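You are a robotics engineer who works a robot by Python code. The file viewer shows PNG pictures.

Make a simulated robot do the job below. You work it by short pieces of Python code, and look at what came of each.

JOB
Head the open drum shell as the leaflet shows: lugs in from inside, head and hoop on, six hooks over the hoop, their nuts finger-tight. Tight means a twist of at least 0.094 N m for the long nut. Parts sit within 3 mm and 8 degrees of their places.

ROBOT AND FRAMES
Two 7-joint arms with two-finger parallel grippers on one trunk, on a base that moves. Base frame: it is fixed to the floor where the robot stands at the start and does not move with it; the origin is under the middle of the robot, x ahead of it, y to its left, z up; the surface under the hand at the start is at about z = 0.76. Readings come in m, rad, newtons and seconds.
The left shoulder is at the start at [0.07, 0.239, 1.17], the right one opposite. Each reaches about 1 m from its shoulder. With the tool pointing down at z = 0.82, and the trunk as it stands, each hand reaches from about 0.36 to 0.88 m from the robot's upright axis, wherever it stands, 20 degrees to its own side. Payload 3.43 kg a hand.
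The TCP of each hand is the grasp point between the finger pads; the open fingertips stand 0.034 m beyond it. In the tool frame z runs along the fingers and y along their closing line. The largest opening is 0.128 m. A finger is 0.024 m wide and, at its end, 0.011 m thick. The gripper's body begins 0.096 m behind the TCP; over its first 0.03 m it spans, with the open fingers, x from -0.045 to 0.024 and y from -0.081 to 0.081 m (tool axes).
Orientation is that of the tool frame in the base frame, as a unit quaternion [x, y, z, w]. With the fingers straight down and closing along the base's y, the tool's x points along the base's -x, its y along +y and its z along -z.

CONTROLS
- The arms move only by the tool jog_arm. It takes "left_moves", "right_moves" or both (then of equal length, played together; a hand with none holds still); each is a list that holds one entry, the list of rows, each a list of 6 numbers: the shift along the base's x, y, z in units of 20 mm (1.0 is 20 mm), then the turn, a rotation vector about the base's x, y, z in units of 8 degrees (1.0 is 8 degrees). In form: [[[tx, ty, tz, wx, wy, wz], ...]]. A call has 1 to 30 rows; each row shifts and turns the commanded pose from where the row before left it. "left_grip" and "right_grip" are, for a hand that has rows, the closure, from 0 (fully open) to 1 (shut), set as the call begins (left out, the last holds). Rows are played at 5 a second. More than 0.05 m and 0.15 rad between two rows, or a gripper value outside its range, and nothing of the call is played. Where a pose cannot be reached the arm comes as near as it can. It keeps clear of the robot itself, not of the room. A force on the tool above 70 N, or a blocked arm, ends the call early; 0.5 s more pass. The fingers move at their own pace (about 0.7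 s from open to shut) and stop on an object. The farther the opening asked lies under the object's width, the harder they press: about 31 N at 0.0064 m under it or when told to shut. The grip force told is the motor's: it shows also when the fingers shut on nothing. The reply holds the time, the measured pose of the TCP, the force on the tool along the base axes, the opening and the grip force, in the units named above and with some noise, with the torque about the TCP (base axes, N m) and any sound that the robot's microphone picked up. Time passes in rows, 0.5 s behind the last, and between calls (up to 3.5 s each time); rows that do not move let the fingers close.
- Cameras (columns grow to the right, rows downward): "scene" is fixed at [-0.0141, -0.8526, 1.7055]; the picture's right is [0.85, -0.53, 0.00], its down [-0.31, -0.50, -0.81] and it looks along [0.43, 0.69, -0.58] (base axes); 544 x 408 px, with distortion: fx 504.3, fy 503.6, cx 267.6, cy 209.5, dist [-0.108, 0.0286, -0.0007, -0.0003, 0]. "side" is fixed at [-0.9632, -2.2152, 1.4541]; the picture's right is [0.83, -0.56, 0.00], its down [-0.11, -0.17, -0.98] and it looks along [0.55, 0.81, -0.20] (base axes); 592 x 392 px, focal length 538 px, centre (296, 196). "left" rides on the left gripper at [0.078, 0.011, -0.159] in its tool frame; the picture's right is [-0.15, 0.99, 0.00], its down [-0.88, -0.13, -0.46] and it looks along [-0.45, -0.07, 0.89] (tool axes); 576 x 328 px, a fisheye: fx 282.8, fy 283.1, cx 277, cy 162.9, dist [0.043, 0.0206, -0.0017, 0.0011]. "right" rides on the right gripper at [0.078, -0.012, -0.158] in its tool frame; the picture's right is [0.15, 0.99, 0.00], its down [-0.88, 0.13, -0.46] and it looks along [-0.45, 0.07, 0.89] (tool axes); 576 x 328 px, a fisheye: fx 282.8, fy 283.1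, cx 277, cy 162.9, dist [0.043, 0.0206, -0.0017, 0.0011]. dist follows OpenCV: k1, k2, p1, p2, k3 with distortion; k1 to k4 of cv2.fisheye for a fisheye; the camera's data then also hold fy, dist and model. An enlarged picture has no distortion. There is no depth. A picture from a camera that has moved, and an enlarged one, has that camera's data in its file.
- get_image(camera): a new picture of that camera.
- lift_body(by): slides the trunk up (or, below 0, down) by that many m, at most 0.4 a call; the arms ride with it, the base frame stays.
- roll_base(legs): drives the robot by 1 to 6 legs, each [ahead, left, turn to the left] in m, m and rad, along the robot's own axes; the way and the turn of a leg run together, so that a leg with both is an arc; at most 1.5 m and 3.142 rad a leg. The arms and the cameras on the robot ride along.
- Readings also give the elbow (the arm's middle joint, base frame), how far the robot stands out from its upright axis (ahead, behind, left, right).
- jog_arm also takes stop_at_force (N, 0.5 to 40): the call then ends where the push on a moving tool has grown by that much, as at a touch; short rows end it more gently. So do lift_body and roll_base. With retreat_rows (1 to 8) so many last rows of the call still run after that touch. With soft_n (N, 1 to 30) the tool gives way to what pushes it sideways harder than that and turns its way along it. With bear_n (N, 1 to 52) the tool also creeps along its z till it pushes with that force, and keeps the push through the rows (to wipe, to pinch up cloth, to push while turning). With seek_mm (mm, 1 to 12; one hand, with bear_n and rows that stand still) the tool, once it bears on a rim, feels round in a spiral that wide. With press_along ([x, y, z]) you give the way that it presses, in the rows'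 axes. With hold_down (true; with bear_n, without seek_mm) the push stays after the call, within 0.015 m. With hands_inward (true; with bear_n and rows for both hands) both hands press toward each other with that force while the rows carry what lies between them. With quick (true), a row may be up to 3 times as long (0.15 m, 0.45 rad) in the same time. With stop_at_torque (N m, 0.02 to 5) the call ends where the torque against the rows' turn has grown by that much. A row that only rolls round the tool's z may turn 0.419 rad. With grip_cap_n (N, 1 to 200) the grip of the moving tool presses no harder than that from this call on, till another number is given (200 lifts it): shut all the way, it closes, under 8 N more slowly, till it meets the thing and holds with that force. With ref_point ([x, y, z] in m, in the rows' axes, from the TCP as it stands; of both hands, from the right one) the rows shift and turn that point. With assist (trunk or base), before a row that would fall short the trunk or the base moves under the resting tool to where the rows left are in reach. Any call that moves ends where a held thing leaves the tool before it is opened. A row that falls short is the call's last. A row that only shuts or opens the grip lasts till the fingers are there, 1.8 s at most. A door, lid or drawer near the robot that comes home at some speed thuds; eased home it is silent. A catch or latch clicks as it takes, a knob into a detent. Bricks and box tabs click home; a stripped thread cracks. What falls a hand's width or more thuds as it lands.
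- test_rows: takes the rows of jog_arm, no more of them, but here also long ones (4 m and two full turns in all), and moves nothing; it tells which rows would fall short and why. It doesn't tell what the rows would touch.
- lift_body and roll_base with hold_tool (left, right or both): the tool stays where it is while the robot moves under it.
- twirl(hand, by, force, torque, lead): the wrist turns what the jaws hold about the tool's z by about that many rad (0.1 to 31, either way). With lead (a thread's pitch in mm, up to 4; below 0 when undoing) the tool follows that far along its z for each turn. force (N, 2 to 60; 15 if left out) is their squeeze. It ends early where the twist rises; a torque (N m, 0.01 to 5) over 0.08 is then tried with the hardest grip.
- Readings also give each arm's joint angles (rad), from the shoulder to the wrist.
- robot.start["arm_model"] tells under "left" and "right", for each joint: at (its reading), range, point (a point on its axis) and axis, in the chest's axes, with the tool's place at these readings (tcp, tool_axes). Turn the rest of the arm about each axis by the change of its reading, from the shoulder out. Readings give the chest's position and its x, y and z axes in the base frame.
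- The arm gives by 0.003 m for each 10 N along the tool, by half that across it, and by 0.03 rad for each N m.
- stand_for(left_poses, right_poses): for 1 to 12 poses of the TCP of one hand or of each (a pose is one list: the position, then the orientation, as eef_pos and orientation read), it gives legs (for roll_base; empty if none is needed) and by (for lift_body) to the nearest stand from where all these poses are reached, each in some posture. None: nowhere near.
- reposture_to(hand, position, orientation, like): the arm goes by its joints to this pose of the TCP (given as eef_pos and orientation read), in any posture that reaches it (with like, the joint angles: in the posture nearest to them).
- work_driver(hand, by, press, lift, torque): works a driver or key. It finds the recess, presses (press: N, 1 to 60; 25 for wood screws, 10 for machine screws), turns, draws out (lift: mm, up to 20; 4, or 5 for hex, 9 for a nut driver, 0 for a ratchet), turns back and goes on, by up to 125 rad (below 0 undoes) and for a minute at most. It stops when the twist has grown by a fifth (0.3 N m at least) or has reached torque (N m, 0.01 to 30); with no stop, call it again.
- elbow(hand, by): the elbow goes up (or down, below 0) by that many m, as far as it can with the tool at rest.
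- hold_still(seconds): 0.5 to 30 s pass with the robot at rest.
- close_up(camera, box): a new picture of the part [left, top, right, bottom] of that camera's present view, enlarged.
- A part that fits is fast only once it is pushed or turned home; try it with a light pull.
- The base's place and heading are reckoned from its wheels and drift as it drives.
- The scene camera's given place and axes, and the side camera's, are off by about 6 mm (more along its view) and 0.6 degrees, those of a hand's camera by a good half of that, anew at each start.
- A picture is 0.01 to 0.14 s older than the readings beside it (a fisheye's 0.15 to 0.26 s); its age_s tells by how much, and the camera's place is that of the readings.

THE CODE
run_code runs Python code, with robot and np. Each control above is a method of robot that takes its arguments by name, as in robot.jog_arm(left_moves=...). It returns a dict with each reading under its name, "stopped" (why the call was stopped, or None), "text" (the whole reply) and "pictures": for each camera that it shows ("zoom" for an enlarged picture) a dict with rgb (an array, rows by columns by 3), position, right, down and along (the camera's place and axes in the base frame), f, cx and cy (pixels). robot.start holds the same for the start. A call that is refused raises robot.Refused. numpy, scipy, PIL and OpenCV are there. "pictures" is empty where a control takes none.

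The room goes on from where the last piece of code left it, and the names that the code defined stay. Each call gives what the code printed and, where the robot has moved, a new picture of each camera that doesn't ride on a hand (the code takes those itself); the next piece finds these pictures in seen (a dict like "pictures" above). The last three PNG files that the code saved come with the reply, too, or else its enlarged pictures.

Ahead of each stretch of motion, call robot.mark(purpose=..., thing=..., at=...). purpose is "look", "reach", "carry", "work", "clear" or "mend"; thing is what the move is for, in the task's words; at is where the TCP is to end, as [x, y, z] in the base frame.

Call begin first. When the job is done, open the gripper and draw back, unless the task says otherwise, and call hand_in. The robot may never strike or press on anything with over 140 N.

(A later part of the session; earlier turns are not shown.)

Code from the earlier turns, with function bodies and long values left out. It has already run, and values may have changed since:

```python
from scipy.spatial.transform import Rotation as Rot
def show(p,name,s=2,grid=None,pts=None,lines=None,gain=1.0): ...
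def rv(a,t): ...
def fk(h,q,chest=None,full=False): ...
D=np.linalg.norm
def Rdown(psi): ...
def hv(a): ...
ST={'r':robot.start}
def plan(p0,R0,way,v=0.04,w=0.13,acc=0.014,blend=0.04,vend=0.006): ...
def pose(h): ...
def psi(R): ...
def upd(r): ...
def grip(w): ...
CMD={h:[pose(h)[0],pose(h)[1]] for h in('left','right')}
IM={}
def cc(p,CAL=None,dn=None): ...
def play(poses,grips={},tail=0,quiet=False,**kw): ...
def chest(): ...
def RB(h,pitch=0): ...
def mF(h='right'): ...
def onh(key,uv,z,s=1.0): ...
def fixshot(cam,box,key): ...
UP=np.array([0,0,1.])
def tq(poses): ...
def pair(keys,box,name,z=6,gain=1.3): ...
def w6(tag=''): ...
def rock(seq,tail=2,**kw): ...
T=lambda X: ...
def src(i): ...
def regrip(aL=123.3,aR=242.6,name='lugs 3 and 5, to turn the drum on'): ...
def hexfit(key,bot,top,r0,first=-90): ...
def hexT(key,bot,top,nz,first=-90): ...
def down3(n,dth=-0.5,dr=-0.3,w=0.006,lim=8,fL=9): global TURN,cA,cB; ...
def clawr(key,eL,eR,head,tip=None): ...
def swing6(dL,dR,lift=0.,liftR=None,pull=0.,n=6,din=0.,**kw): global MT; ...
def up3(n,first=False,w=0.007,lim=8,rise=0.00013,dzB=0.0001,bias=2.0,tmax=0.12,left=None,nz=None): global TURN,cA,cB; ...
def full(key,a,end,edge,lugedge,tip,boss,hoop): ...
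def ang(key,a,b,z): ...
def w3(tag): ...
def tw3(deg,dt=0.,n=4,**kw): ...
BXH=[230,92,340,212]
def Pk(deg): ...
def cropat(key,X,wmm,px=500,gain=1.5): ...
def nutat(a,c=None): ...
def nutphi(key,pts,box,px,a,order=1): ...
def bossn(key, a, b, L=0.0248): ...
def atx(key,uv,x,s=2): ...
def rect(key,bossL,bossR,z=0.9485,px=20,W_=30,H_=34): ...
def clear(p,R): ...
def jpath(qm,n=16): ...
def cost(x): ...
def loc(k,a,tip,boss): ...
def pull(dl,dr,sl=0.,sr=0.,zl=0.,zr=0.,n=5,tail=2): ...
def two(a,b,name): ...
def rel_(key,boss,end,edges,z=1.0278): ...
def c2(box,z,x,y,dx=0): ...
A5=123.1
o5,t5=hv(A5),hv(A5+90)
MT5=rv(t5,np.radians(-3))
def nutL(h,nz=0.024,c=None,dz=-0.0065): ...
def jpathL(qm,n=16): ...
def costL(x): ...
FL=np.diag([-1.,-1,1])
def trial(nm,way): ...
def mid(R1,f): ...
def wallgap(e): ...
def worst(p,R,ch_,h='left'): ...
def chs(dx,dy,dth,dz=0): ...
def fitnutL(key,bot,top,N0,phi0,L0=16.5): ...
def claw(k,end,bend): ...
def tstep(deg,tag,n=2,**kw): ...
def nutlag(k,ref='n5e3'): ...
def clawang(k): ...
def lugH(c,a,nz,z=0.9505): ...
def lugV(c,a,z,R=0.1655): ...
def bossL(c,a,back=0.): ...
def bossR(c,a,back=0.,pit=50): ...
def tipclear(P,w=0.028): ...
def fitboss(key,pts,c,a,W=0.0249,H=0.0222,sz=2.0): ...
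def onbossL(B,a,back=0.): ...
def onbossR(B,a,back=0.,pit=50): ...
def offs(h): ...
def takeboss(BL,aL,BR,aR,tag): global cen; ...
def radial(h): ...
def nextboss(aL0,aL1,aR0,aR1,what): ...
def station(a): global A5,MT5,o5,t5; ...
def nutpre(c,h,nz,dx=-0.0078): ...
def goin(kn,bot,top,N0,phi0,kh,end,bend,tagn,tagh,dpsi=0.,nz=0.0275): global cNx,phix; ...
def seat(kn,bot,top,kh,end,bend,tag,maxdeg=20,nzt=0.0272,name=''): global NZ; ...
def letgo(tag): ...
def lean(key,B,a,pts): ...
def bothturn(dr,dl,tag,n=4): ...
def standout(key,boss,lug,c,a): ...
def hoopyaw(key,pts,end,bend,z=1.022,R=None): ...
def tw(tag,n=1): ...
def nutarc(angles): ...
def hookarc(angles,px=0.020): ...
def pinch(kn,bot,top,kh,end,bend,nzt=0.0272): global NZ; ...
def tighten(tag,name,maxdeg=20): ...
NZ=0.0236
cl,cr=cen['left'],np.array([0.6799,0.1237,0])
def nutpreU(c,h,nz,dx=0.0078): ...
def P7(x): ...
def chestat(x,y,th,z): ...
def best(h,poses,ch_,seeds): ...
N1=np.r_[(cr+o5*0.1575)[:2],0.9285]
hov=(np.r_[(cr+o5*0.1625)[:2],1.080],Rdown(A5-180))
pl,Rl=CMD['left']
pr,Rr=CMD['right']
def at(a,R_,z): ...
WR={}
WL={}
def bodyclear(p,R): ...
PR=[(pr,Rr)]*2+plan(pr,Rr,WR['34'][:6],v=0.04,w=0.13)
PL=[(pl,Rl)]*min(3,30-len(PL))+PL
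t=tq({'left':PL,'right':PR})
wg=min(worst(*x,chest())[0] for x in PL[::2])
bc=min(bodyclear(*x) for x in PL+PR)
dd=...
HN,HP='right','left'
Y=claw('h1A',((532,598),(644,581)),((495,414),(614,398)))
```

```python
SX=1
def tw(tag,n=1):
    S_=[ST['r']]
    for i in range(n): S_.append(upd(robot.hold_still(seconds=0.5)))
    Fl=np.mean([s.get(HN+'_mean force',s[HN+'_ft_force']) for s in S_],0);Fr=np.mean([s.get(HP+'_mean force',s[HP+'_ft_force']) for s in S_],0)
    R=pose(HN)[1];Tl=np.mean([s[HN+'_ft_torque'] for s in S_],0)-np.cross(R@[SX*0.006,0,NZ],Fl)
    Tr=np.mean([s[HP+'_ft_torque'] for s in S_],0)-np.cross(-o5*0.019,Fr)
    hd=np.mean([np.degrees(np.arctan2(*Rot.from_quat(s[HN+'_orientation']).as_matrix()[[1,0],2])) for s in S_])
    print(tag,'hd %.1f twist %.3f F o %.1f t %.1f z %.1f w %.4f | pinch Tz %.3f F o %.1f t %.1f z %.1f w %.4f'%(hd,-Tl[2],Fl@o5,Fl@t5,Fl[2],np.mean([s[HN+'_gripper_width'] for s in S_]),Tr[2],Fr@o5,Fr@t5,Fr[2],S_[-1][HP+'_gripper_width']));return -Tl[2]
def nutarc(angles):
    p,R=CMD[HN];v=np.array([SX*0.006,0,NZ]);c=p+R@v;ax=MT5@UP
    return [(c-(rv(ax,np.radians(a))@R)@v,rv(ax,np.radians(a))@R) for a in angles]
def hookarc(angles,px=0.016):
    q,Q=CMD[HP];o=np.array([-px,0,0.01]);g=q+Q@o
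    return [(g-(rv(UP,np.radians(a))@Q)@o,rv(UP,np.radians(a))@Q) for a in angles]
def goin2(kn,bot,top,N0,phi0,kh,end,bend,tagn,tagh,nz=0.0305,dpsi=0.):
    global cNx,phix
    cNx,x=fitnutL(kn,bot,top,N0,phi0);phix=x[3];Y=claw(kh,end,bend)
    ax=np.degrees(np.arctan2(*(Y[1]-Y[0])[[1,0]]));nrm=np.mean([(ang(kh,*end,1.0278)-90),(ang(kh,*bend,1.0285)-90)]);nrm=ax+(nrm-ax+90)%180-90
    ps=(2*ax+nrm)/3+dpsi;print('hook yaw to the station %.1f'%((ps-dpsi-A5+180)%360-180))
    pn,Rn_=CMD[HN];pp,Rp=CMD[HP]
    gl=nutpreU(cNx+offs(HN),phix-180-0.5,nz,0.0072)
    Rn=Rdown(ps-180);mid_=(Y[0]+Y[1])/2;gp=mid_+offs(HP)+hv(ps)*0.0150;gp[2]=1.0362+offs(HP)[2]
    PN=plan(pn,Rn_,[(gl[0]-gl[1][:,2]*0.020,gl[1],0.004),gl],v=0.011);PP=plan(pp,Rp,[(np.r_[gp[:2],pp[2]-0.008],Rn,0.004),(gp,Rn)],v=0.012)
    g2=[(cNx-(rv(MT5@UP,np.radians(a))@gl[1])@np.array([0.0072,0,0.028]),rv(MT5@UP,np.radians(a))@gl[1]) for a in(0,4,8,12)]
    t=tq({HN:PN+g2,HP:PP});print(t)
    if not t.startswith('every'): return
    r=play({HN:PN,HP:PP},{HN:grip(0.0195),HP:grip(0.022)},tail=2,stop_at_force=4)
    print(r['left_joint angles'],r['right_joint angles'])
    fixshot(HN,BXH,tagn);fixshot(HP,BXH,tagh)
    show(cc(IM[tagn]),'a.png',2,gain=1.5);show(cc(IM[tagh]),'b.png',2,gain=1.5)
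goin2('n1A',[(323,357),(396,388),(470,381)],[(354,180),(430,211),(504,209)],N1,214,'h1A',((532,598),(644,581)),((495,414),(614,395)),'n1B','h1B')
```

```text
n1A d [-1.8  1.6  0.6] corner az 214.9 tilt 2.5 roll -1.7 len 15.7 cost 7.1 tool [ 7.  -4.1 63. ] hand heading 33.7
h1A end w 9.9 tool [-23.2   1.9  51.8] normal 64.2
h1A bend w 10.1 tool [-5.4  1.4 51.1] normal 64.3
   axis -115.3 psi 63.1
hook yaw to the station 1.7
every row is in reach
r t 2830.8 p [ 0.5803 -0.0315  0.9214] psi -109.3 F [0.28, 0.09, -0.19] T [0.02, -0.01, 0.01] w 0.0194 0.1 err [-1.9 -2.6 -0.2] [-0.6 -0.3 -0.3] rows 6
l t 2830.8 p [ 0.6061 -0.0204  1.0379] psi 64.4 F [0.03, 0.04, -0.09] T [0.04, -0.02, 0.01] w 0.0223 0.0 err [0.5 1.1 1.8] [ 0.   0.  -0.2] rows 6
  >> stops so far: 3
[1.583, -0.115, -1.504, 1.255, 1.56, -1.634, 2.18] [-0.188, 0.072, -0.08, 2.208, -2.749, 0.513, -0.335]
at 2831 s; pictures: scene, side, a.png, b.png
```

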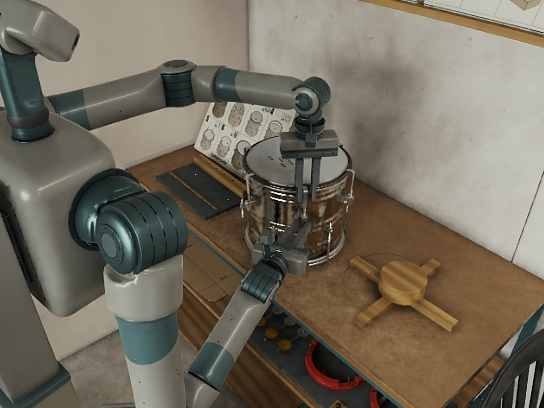

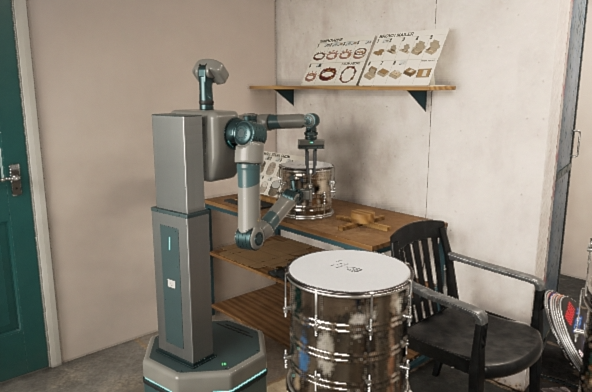

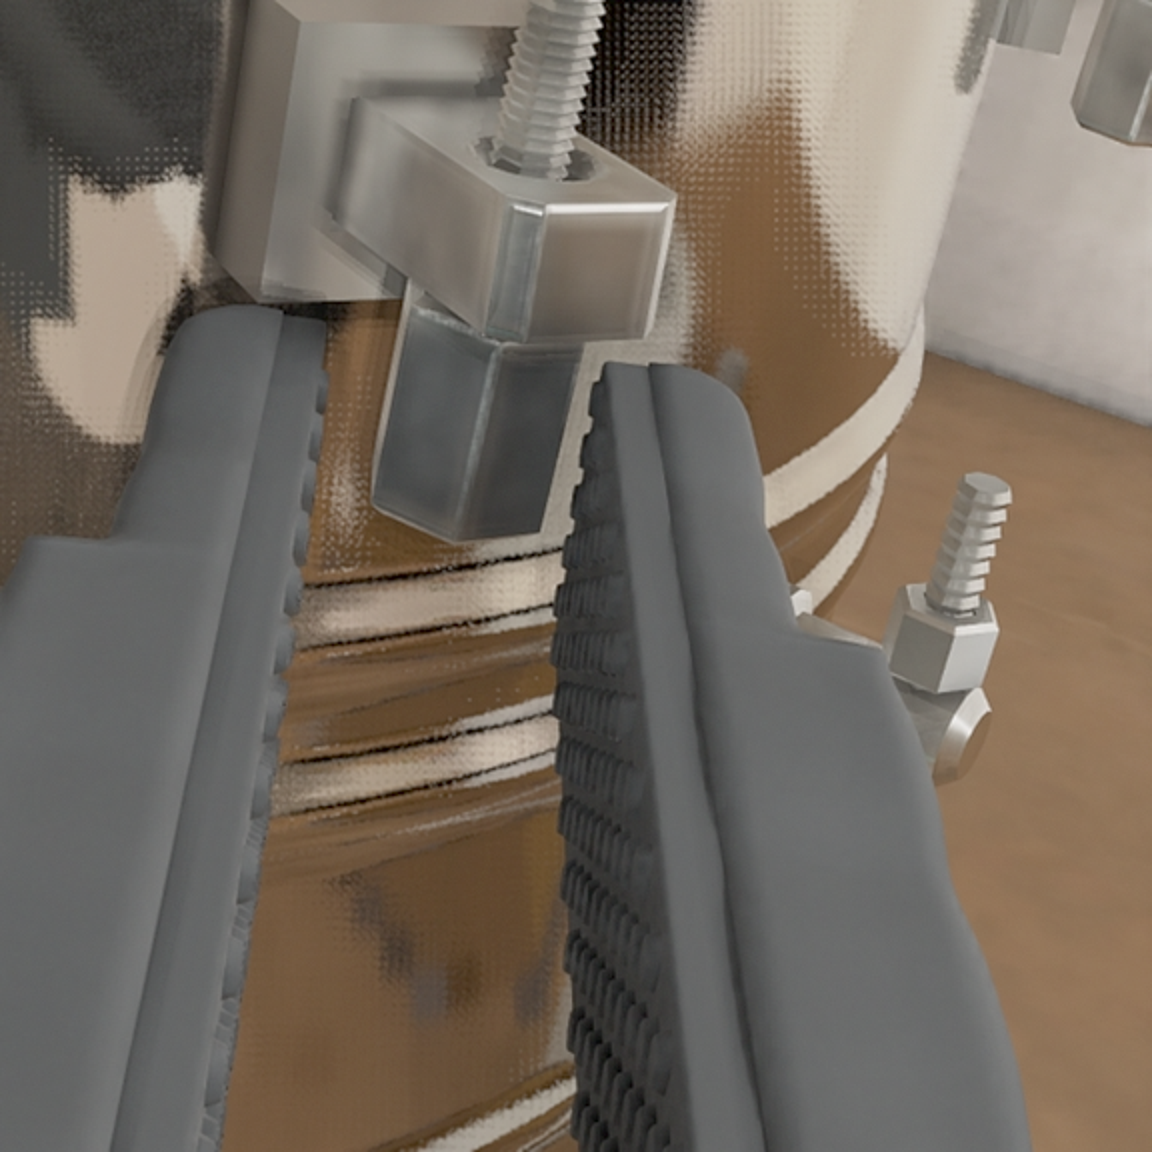

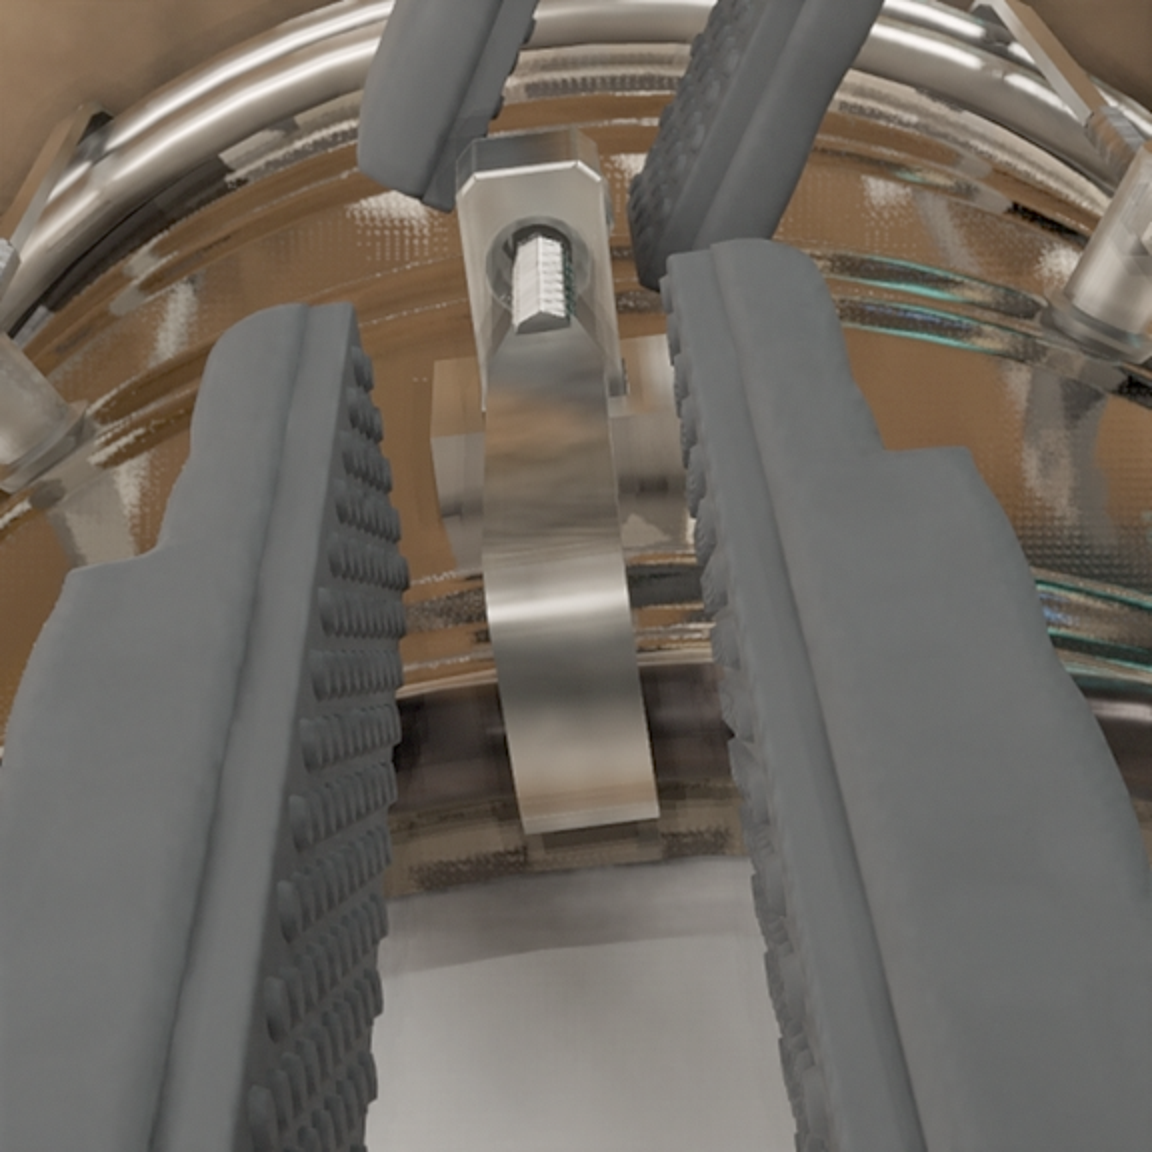

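```python
c,x=fitnutL('n1B',[(373,503),(457,540),(541,531)],[(411,305),(498,344),(584,342)],cNx,phix)
Y=claw('h1B',((524,834),(660,816)),((487,618),(629,598)))
T1,T2=onh('h1B',(447,211),0.934,2),onh('h1B',(657,290),0.934,2);H=onh('h1B',(541,262),0.9485,2)+o5*0.001
R=pose('right')[1];print('gap',D(T1-T2),'nut from tips (tool)',(R.T@(H-(T1+T2)/2)*1e3).round(1))
L1,L2=onh('h1B',(470,180),0.9485,2),onh('h1B',(578,163),0.9485,2);B1=onh('h1B',(433,436),0.953,2);print('lug stands out',((L1+L2)/2-B1)@o5*1e3, 'inner tip to socket face',(T2-B1)@o5*1e3)
```

```text
n1B d [-0.4 -0.9 -0. ] corner az 213.8 tilt 2.3 roll -1.8 len 15.5 cost 8.3 tool [ 8.5  1.5 29.5] hand heading 34.1
h1B end w 10.0 tool [-22.    0.9   9. ] normal 64.6
h1B bend w 10.0 tool [-4.   0.9  8.3] normal 64.8
   axis -115.5 psi 64.5
gap 0.023085351571339573 nut from tips (tool) [14.2  3.7 -4.3]
lug stands out 23.895576744817923 inner tip to socket face 5.725601144307325
at 2831 s; pictures: none, as the robot has not moved
```

```python
def pinch2(dn,dp):
    pn,Rn=CMD[HN];pp,Rp=CMD[HP];gl=pn+Rn@np.array(dn)*1e-3;gr=pp+Rp@np.array(dp)*1e-3
    r=play({HN:[((pn+gl)/2,Rn),(gl,Rn)],HP:[((pp+gr)/2,Rp),(gr,Rp)]},tail=1,quiet=True,stop_at_force=3)
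    if r['stopped']: print(r['stopped']);return False
    r=play({HN:[(gl,Rn)]*2,HP:[(gr,Rp)]*2},{HP:1.0},tail=1,quiet=True)
    print('pinch',r[HP+'_gripper_width'],mF(HP),'nut hand',mF(HN));return 0.0085<r[HP+'_gripper_width']<0.0102 and D(mF(HP))<6
BN=[246,100,306,160]
robot.mark(purpose='mend',thing='nut of hook 1 (grip it)',at=list(map(float,CMD[HN][0])))
ok=pinch2([1.2,1.7,1.8],[1.3,0.9,1.0]);NZ=0.0277
if ok: t_=tighten('s1','nut of hook 1 (tighten)',maxdeg=15);print(ST['r']['right_joint angles'])
```

```text
pinch 0.0093 [ 1.12 -0.72  0.32] nut hand [ 0.08  0.08 -0.04]
closed hd 34.2 twist -0.026 F o 0.4 t -1.4 z -0.1 w 0.0125 | pinch Tz -0.011 F o 1.0 t 1.8 z 0.6 w 0.0093
stopped in row 5 (right hand): the torque grew by the amount asked; the commanded pose is now the measured one
stop hd 37.8 twist -0.022 F o 0.7 t -0.5 z -0.2 w 0.0124 | pinch Tz -0.001 F o 1.0 t 2.3 z 0.2 w 0.0093
more hd 38.5 twist 0.175 F o -0.1 t 1.0 z 1.1 w 0.0124 | pinch Tz 0.147 F o 0.5 t 2.0 z 0.5 w 0.0093
more hd 39.7 twist 0.218 F o 0.5 t 0.8 z 0.8 w 0.0124 | pinch Tz 0.163 F o 0.4 t 2.3 z 0.5 w 0.0093
more hd 40.7 twist 0.259 F o -0.1 t 0.5 z 0.4 w 0.0124 | pinch Tz 0.199 F o 0.6 t 2.6 z 0.4 w 0.0093
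[-0.162, 0.155, -0.056, 2.182, -2.484, 0.534, -0.469]
at 2840 s; pictures: scene, side, a.png, b.png
```

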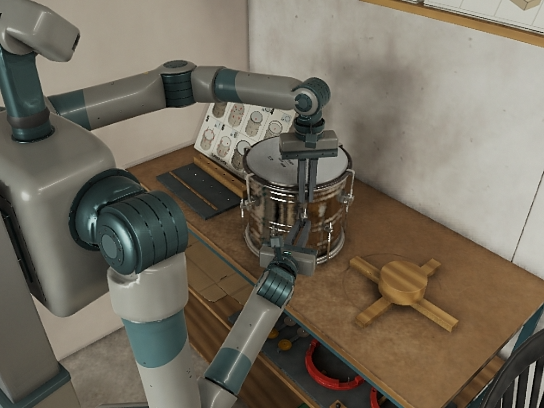

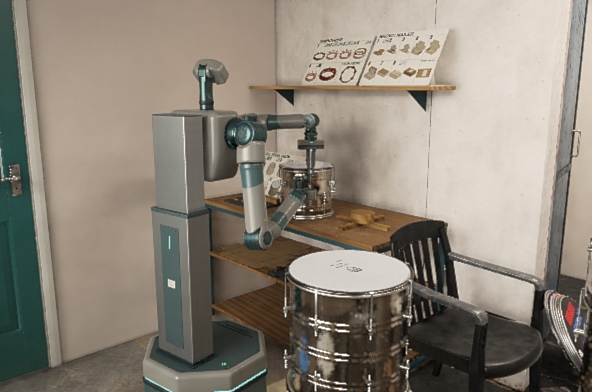

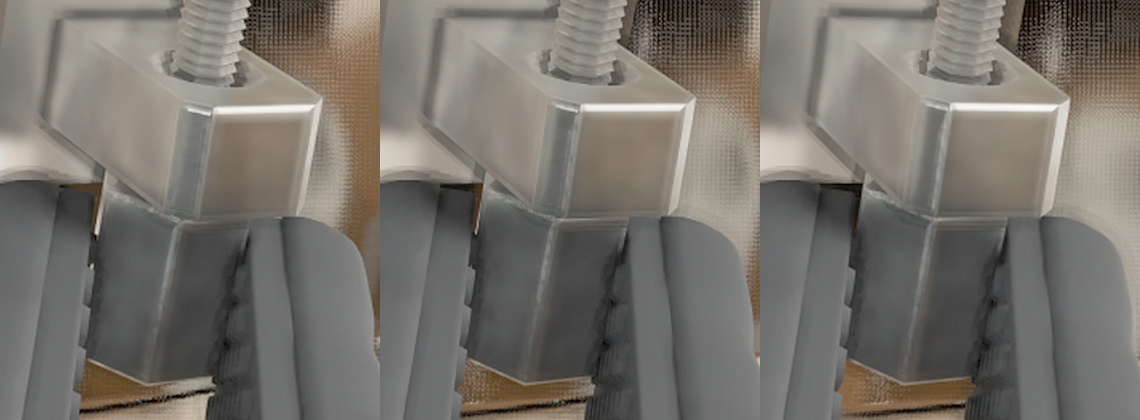

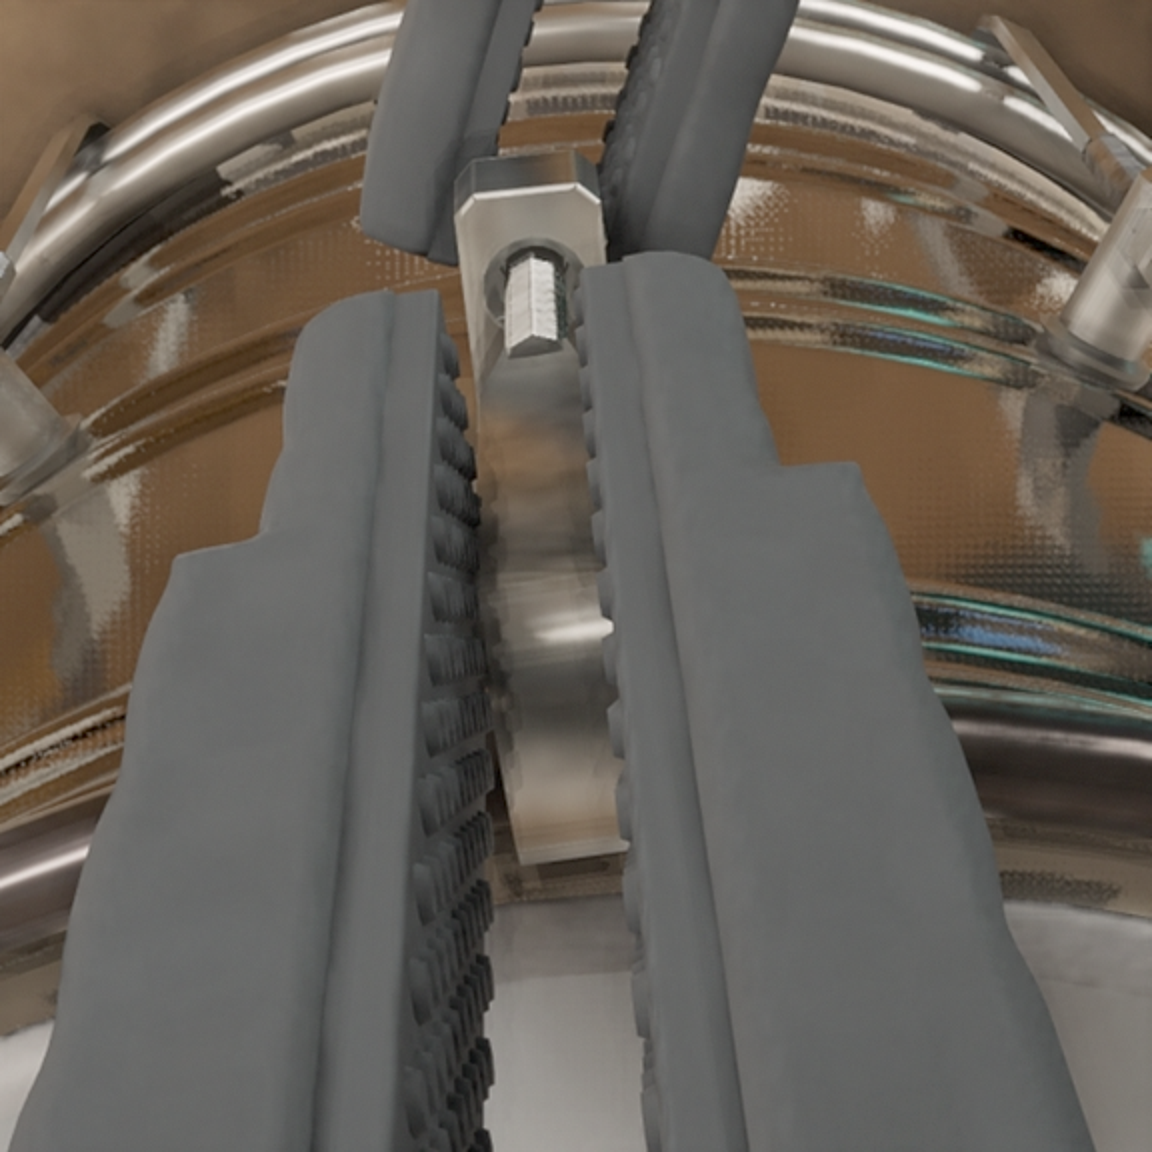

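```python
pair(['h1B','s1h'],[235,380,345,450],'a.png',z=6,gain=1.4);pair(['h1B','s1h'],[215,60,325,200],'b.png',z=5,gain=1.4)
for k,E,E2,L1,L2 in(('h1B',(524,834),(660,816),(470,180),(578,163)),('s1h',(521,865),(627,851),(470,201),(578,184))):
    Lm=(onh(k,L1,0.9485,2)+onh(k,L2,0.9485,2))/2;e=onh(k,E,1.0278,2)-Lm;print(k,'end corner out %.1f tan %.1f'%(e@o5*1e3,e@t5*1e3),'edge %.1f'%(ang(k,E,E2,1.0278)-90),'lug %.1f'%(ang(k,L1,L2,0.9485)-90),'psi %.1f'%psi(IM[k]['R']))
```

```text
h1B end corner out -26.2 tan 3.9 edge 64.6 lug 65.1 psi 64.5
s1h end corner out -26.8 tan 3.7 edge 65.5 lug 66.0 psi 65.3
at 2840 s; pictures: a.png, b.png
```

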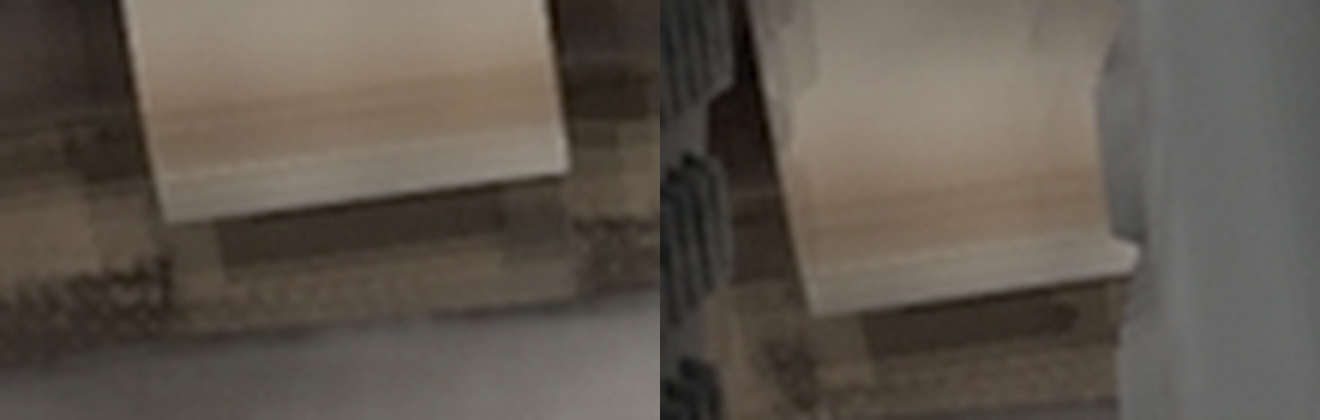

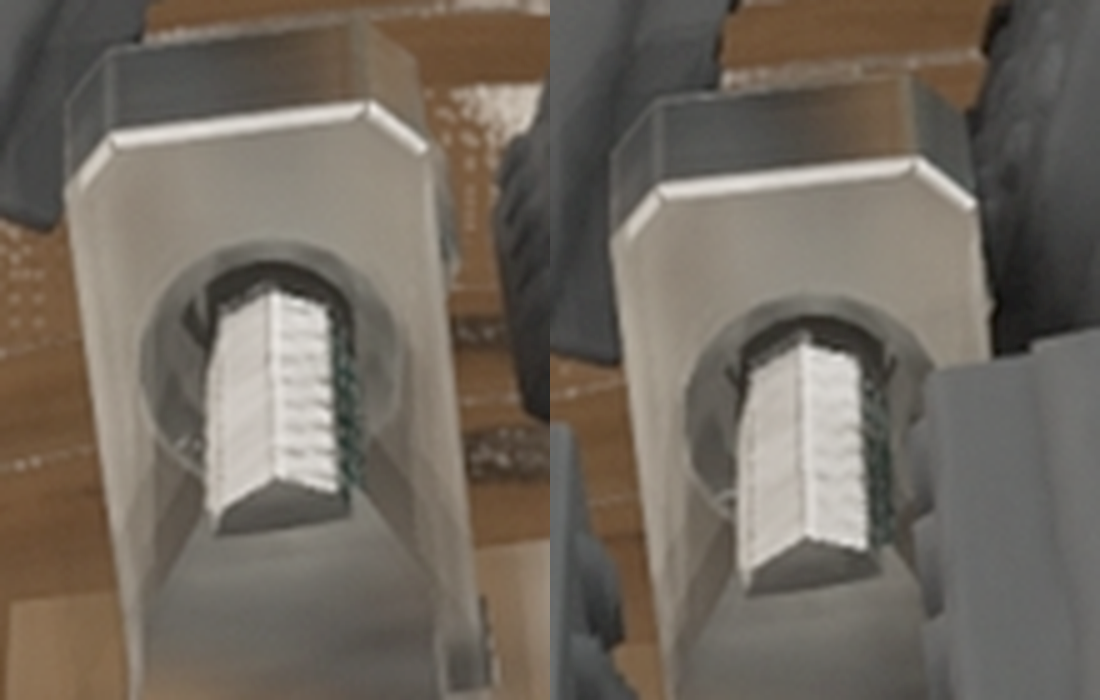

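```python
def letgo2(tag):
    pn,Rn=CMD[HN];robot.mark(purpose='clear',thing='nut and hook',at=list(map(float,pn-Rn[:,2]*0.03)))
    r=play({HN:[(pn,Rn)]*2+plan(pn,Rn,[(pn-Rn[:,2]*0.030,Rn)],v=0.012),HP:[tuple(CMD[HP])]},{HN:grip(0.018)},quiet=True,tail=2)
    fixshot(HN,BXH,tag);print(r['stopped'],mF(HN))
letgo2('n1z');show(cc(IM['n1z']),'a.png',2,gain=1.5)
qL=np.array(ST['r']['left_joint angles']);qR=np.array(ST['r']['right_joint angles']);print(qL,qR)
station(302.9);N2=np.r_[(cr+o5*0.1575)[:2],0.9285]
LP=[(at(a,0.1635,z),Rdown(a-180)) for a,z in((262,1.09),(282,1.09),(302.9,1.09),(302.9,1.036))]
RP=[(at(250,0.25,0.925),RB(55)),(at(270,0.25,0.925),RB(72)),nutpreU(N2,90,0.075),nutpreU(N2,90,0.026),nutpreU(N2,102,0.026)]
for b in((0.09,-0.047,0.317,1.245),(0.11,-0.047,0.317,1.245),(0.11,-0.06,0.25,1.245),(0.10,-0.03,0.2,1.245),(0.10,0.0,0.12,1.245)):
    ch_=chestat(*b);L_=best('left',LP,ch_,[qL]);R_=best('right',RP,ch_,[qR])
    print(b)
    for h,o in(('left',L_),('right',R_)):
        if o is None: print('  ',h,None);continue
        print('  ',h,'margin %.2f'%o[0],o[1][-2].round(2),o[1][-1].round(2),'elbow',fk(h,o[1][-1],ch_,True)[2][3].round(2))
```

```text
None [-0.46  0.15  0.18]
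[ 1.581 -0.113 -1.503  1.262  1.559 -1.632  2.19 ] [-0.227  0.195 -0.035  2.243 -2.454  0.529 -0.471]
(0.09, -0.047, 0.317, 1.245)
   left margin 0.07 [ 1.73 -0.24 -1.63  0.84  1.75 -1.6   2.91] [ 1.66 -0.23 -1.66  0.87  1.71 -1.54  2.93] elbow [0.51 0.2  1.28]
   right margin 0.11 [ 1.24  0.89 -1.96  1.44 -2.62 -0.83  0.64] [ 1.34  0.76 -2.13  1.21 -2.68 -1.12  0.76] elbow [ 0.62 -0.42  1.15]
(0.11, -0.047, 0.317, 1.245)
   left None
   right margin 0.10 [ 1.22  0.92 -1.93  1.51 -2.62 -0.78  0.61] [ 1.34  0.8  -2.13  1.3  -2.68 -1.07  0.73] elbow [ 0.63 -0.43  1.16]
(0.11, -0.06, 0.25, 1.245)
   left None
   right margin 0.16 [ 1.28  0.8  -2.01  1.46 -2.57 -0.79  0.6 ] [ 1.37  0.67 -2.17  1.24 -2.64 -1.09  0.73] elbow [ 0.63 -0.43  1.16]
(0.1, -0.03, 0.2, 1.245)
   left None
   right margin 0.15 [ 1.31  0.75 -2.05  1.38 -2.59 -0.87  0.65] [ 1.37  0.61 -2.2   1.13 -2.65 -1.18  0.77] elbow [ 0.61 -0.4   1.15]
(0.1, 0.0, 0.12, 1.245)
   left None
   right margin 0.16 [ 1.34  0.67 -2.11  1.3  -2.6  -0.95  0.68] [ 1.37  0.53 -2.23  1.03 -2.65 -1.26  0.8 ] elbow [ 0.59 -0.38  1.15]
at 2842 s; pictures: scene, side, a.png
```

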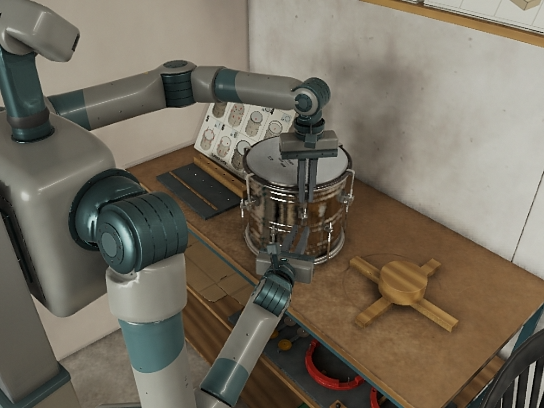

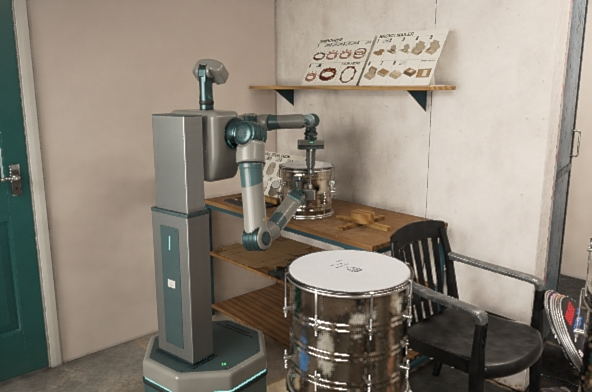

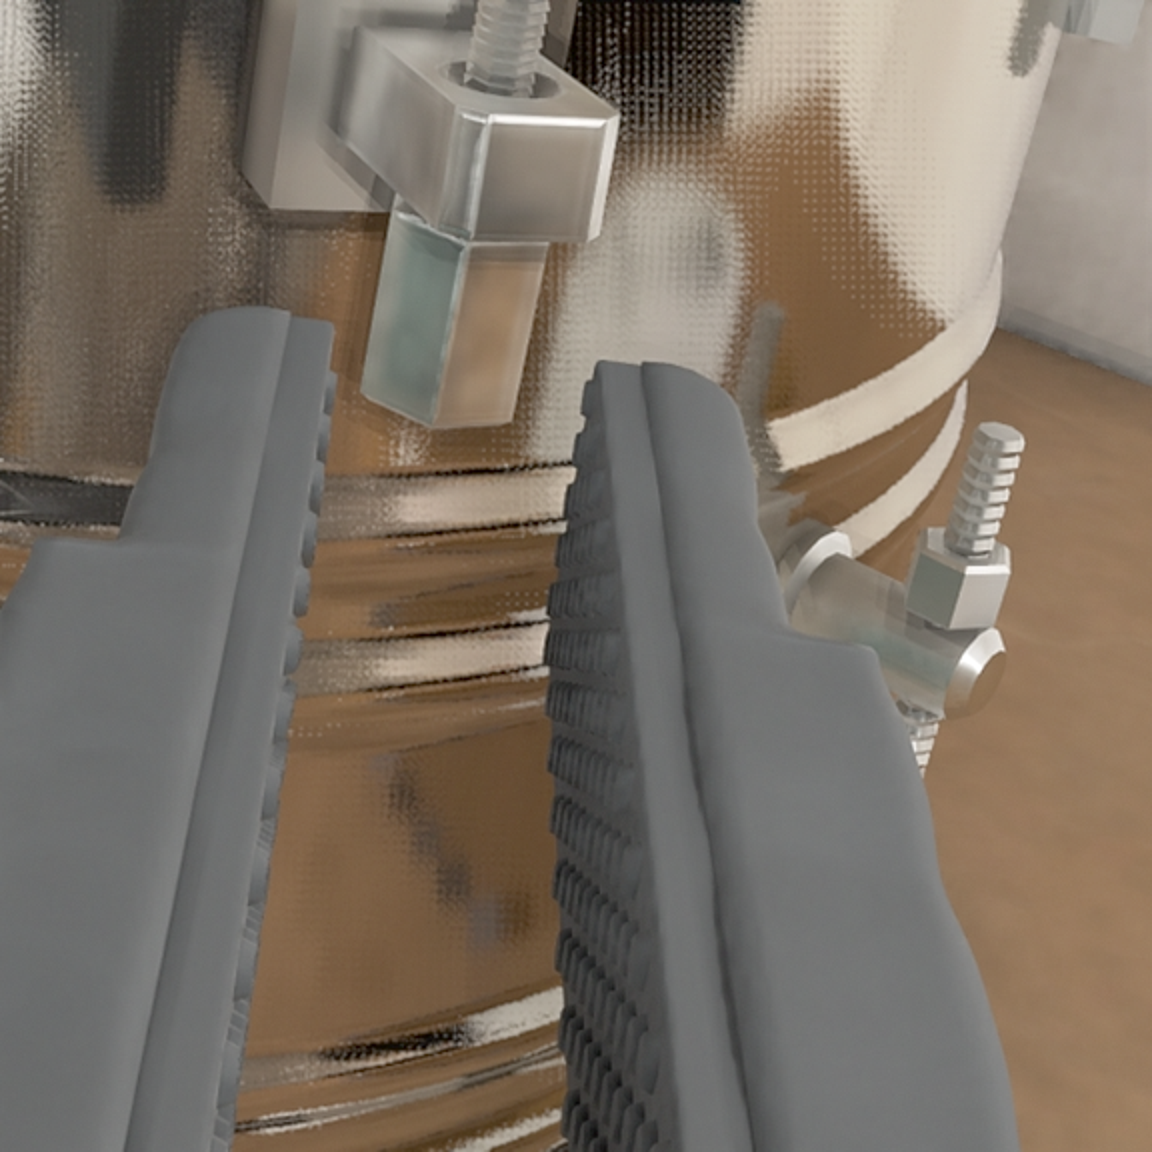

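```python
station(242.9);fitnutL('n1z',[(361,395),(437,428),(514,420)],[(393,213),(470,244),(548,244)],cNx,220)
station(302.9)
LP=[(at(a,0.1635,z),Rdown(ps)) for a,z,ps in((255,1.085,20),(275,1.085,-25),(302.9,1.085,-57),(302.9,1.036,-57))]
ch_=chestat(0.096,-0.047,0.317,1.245);o=best('left',LP,ch_,[qL]);print(o[0],o[1][-1].round(2))
pl,Rl=CMD['left'];pr,Rr=CMD['right']
wl=[(pl+UP*0.046+hv(243)*0.003,Rl,0.012),(np.array([0.635,-0.012,1.09]),Rdown(5))]
wr=[(pr-Rr[:,2]*0.02,Rr,0.012),(np.array([0.612,-0.128,0.925]),RB(68))]
PL=[(pl,Rl)]*2+plan(pl,Rl,wl,v=0.03,w=0.14);PR=plan(pr,Rr,wr,v=0.02,w=0.08)
cR=cr;t=tq({'left':PL,'right':PR});print(len(PL),len(PR),t,'\nL',[round(float(tipclear([x],0.024)),3) for x in PL],'\nR',[round(float(tipclear([x],0.024)),3) for x in PR])
sh=np.array([0.105,0,0]);rc=min(tipclear([(PR[-1][0]+sh*f,PR[-1][1])],0.024) for f in np.linspace(0,1,8));print(rc)
if t.startswith('every') and rc>0.03 and o[0]>0.1:
    robot.mark(purpose='mend',thing='nut of hook 2 (seat it again)',at=list(map(float,nutpreU(N2,90,0.028)[0])))
    r=play({'left':PL,'right':PR},{'left':grip(0.026),'right':grip(0.024)},tail=0);print(r['left_elbow'],r['right_elbow'])
    if not r['stopped']:
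        old={h:(pose(h),offs(h)) for h in CMD};th=r['robot x, y, heading'][2]
        r=upd(robot.roll_base(legs=[[0.105*np.cos(th),-0.105*np.sin(th),0.0]]));print(r['stopped'],r['robot x, y, heading'])
        dth=r['robot x, y, heading'][2]-th
        for h in CMD: CMD[h]=[pose(h)[0]+old[h][1],rv(UP,dth)@CMD[h][1]];print(h,pose(h)[0],r[h+'_joint angles'],r[h+'_elbow'],r[h+'_ft_force'])
        fixshot('right',[200,20,400,180],'n2o');fixshot('left',[130,20,450,250],'h2o')
        show(cc(IM['n2o']),'a.png',1.6,gain=1.4);show(cc(IM['h2o']),'b.png',1.6,gain=1.4)
```

```text
n1z d [-2.6 -3.2 -0.2] corner az 220.5 tilt 3.0 roll -1.4 len 15.8 cost 7.2 tool [ 6.8 -0.3 56.1] hand heading 41.3
0.17768997343552573 [ 1.63 -0.22 -1.6   0.92  1.64 -1.57 -0.18]
13 8 every row is in reach 
L [0.0, 0.0, 0.0, 0.009, 0.017, 0.018, 0.019, 0.021, 0.022, 0.023, 0.024, 0.025, 0.025] 
R [0.028, 0.037, 0.04, 0.044, 0.049, 0.055, 0.061, 0.065]
0.05119900758627596
l t 2845.4 p [ 0.6355 -0.0119  1.0906] psi 5.5 F [0.6, 0.3, -0.3] T [-0.01, 0.0, -0.01] w 0.0263 0.0 err [0.5 0.1 0.6] [-0.1  0.5  0.5] rows 13
r t 2845.4 p [ 0.6126 -0.1265  0.9272] psi -17.4 F [-0.5, -0.4, 0.4] T [-0.03, 0.01, -0.02] w 0.0242 0.1 err [0.6 1.5 2.2] [-0.2 -0.5 -0.2] rows 13
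  >> stops so far: 3
[0.4087, 0.2371, 1.2839] [0.218, -0.4926, 0.8982]
None [0.0915, -0.0494, 0.316]
left [ 0.7407 -0.0131  1.0897] [1.656, -0.152, -1.452, 1.094, 1.602, -1.7, 1.033] [0.509, 0.2384, 1.2853] [0.1, 0.2, -0.1]
right [ 0.717  -0.1292  0.9259] [-0.07, 0.639, -0.019, 1.878, -1.129, 0.684, -1.316] [0.3185, -0.495, 0.8979] [-0.4, 0.3, -0.8]
at 2848 s; pictures: scene, side, a.png, b.png
```

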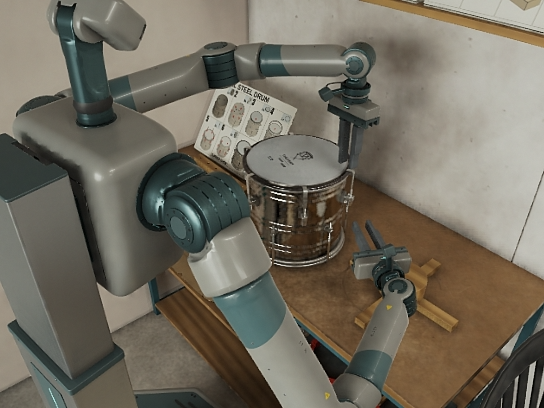

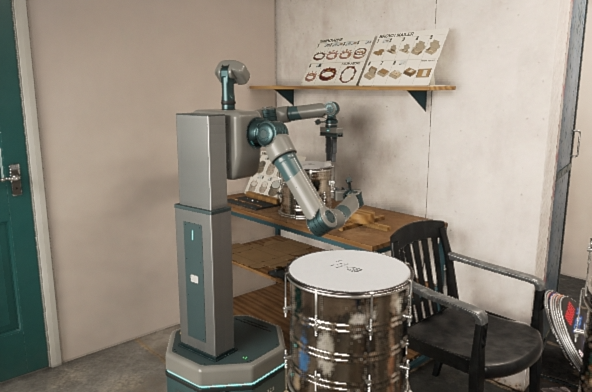

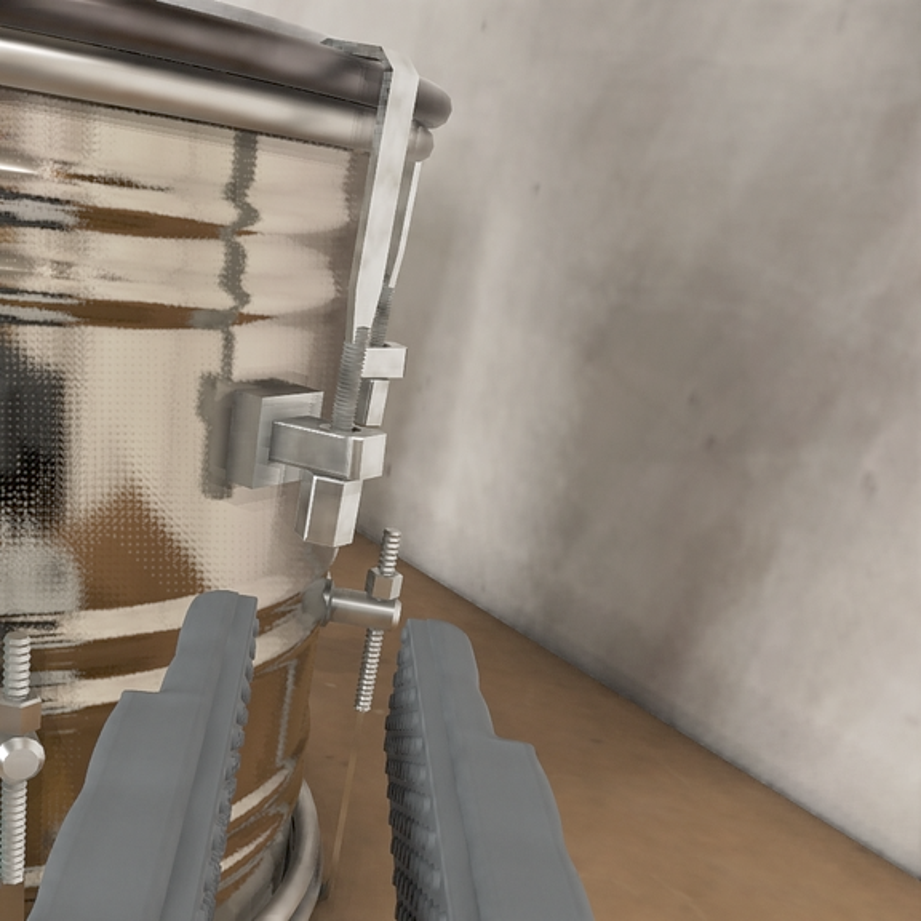

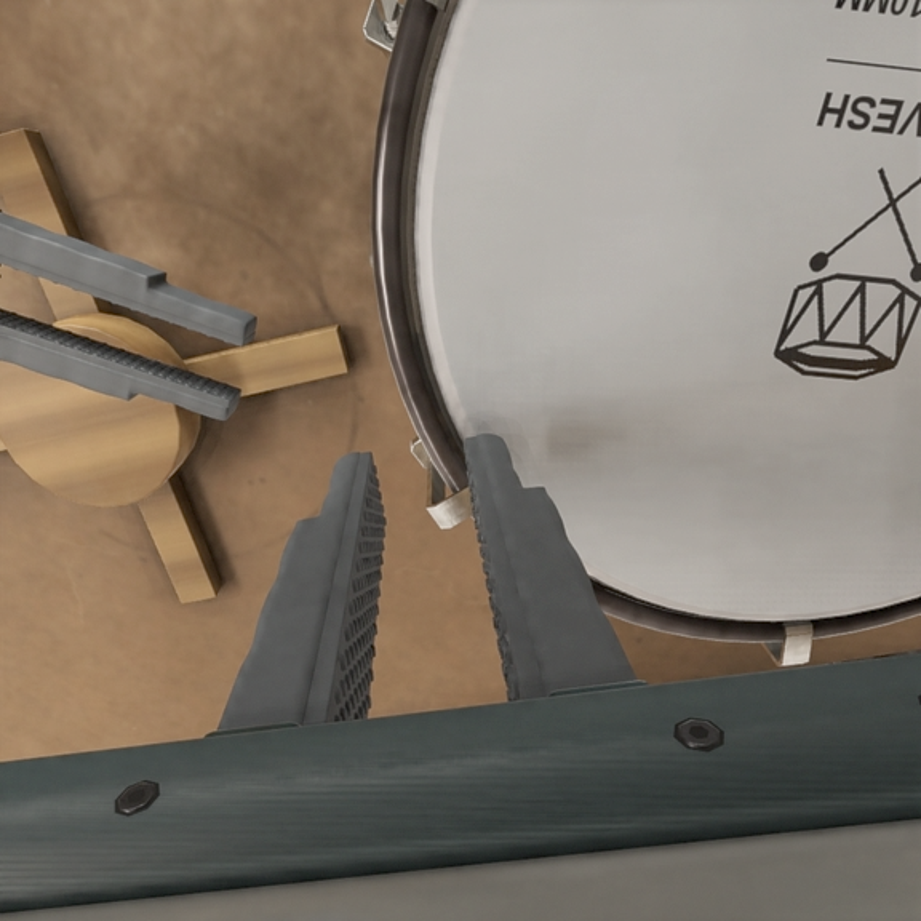

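```python
station(302.9)
c2,x2=fitnutL('n2o',[(380,677),(419,682),(441,676)],[(391,596),(429,601),(451,600)],N2,270)
pl,Rl=CMD['left'];pr,Rr=CMD['right'];h2=float(np.clip(x2[3]-180,82,98))
hov=(at(302.9,0.1625,1.078),Rdown(302.9-2))
wl=[(hov[0]+UP*0.010,hov[1],0.01),hov];wr=[nutpreU(c2,h2,0.082)+(0.012,),nutpreU(c2,h2,0.062)]
PL=plan(pl,Rl,wl,v=0.03,w=0.14);PR=plan(pr,Rr,wr,v=0.015,w=0.06)
t=tq({'left':PL+[(hov[0]-UP*0.042,hov[1])],'right':PR+[nutpreU(c2,h2,0.028),nutpreU(c2,h2+6,0.028),nutpreU(c2,h2+12,0.028)]});print(len(PL),len(PR),t,'\nL',[round(float(tipclear([x],0.024)),3) for x in PL],'\nR',[round(float(tipclear([x],0.024)),3) for x in PR])
if t.startswith('every'):
    r=play({'left':PL,'right':PR},tail=2);print(r['left_elbow'],r['right_elbow'],r['left_joint angles'],r['right_joint angles'])
    fixshot('right',BXH,'n2A');fixshot('left',BXH,'h2A')
    show(cc(IM['n2A']),'a.png',2,gain=1.4);show(cc(IM['h2A']),'b.png',2,gain=1.4)
```

```text
n2o d [-1.   0.  -0.4] corner az 269.2 tilt 3.5 roll -0.8 len 15.9 cost 3.2 tool [  3.5  -0.9 130.7] hand heading 67.8
10 8 every row is in reach 
L [0.024, 0.024, 0.024, 0.024, 0.024, 0.023, 0.023, 0.023, 0.023, 0.013] 
R [0.051, 0.047, 0.042, 0.038, 0.034, 0.031, 0.02, 0.011]
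l t 2850.4 p [ 0.7675 -0.0137  1.0796] psi -58.7 F [0.2, 0.05, 0.07] T [-0.02, 0.02, -0.03] w 0.0263 0.1 err [-0.7 -1.   1.6] [0.2 0.3 0.4] rows 12
r t 2850.4 p [ 0.7644 -0.0676  0.925 ] psi -52.7 F [-0.14, -0.04, 0.09] T [0.0, -0.05, 0.03] w 0.0242 0.1 err [0.6 3.2 2. ] [-0.1 -0.4 -0.3] rows 12
  >> stops so far: 3
[0.5087, 0.2149, 1.2776] [0.4428, -0.4335, 0.9183] [1.639, -0.209, -1.452, 0.935, 1.562, -1.698, -0.192] [0.325, 0.604, -0.223, 1.504, -1.049, 1.103, -1.429]
at 2850 s; pictures: scene, side, a.png, b.png
```

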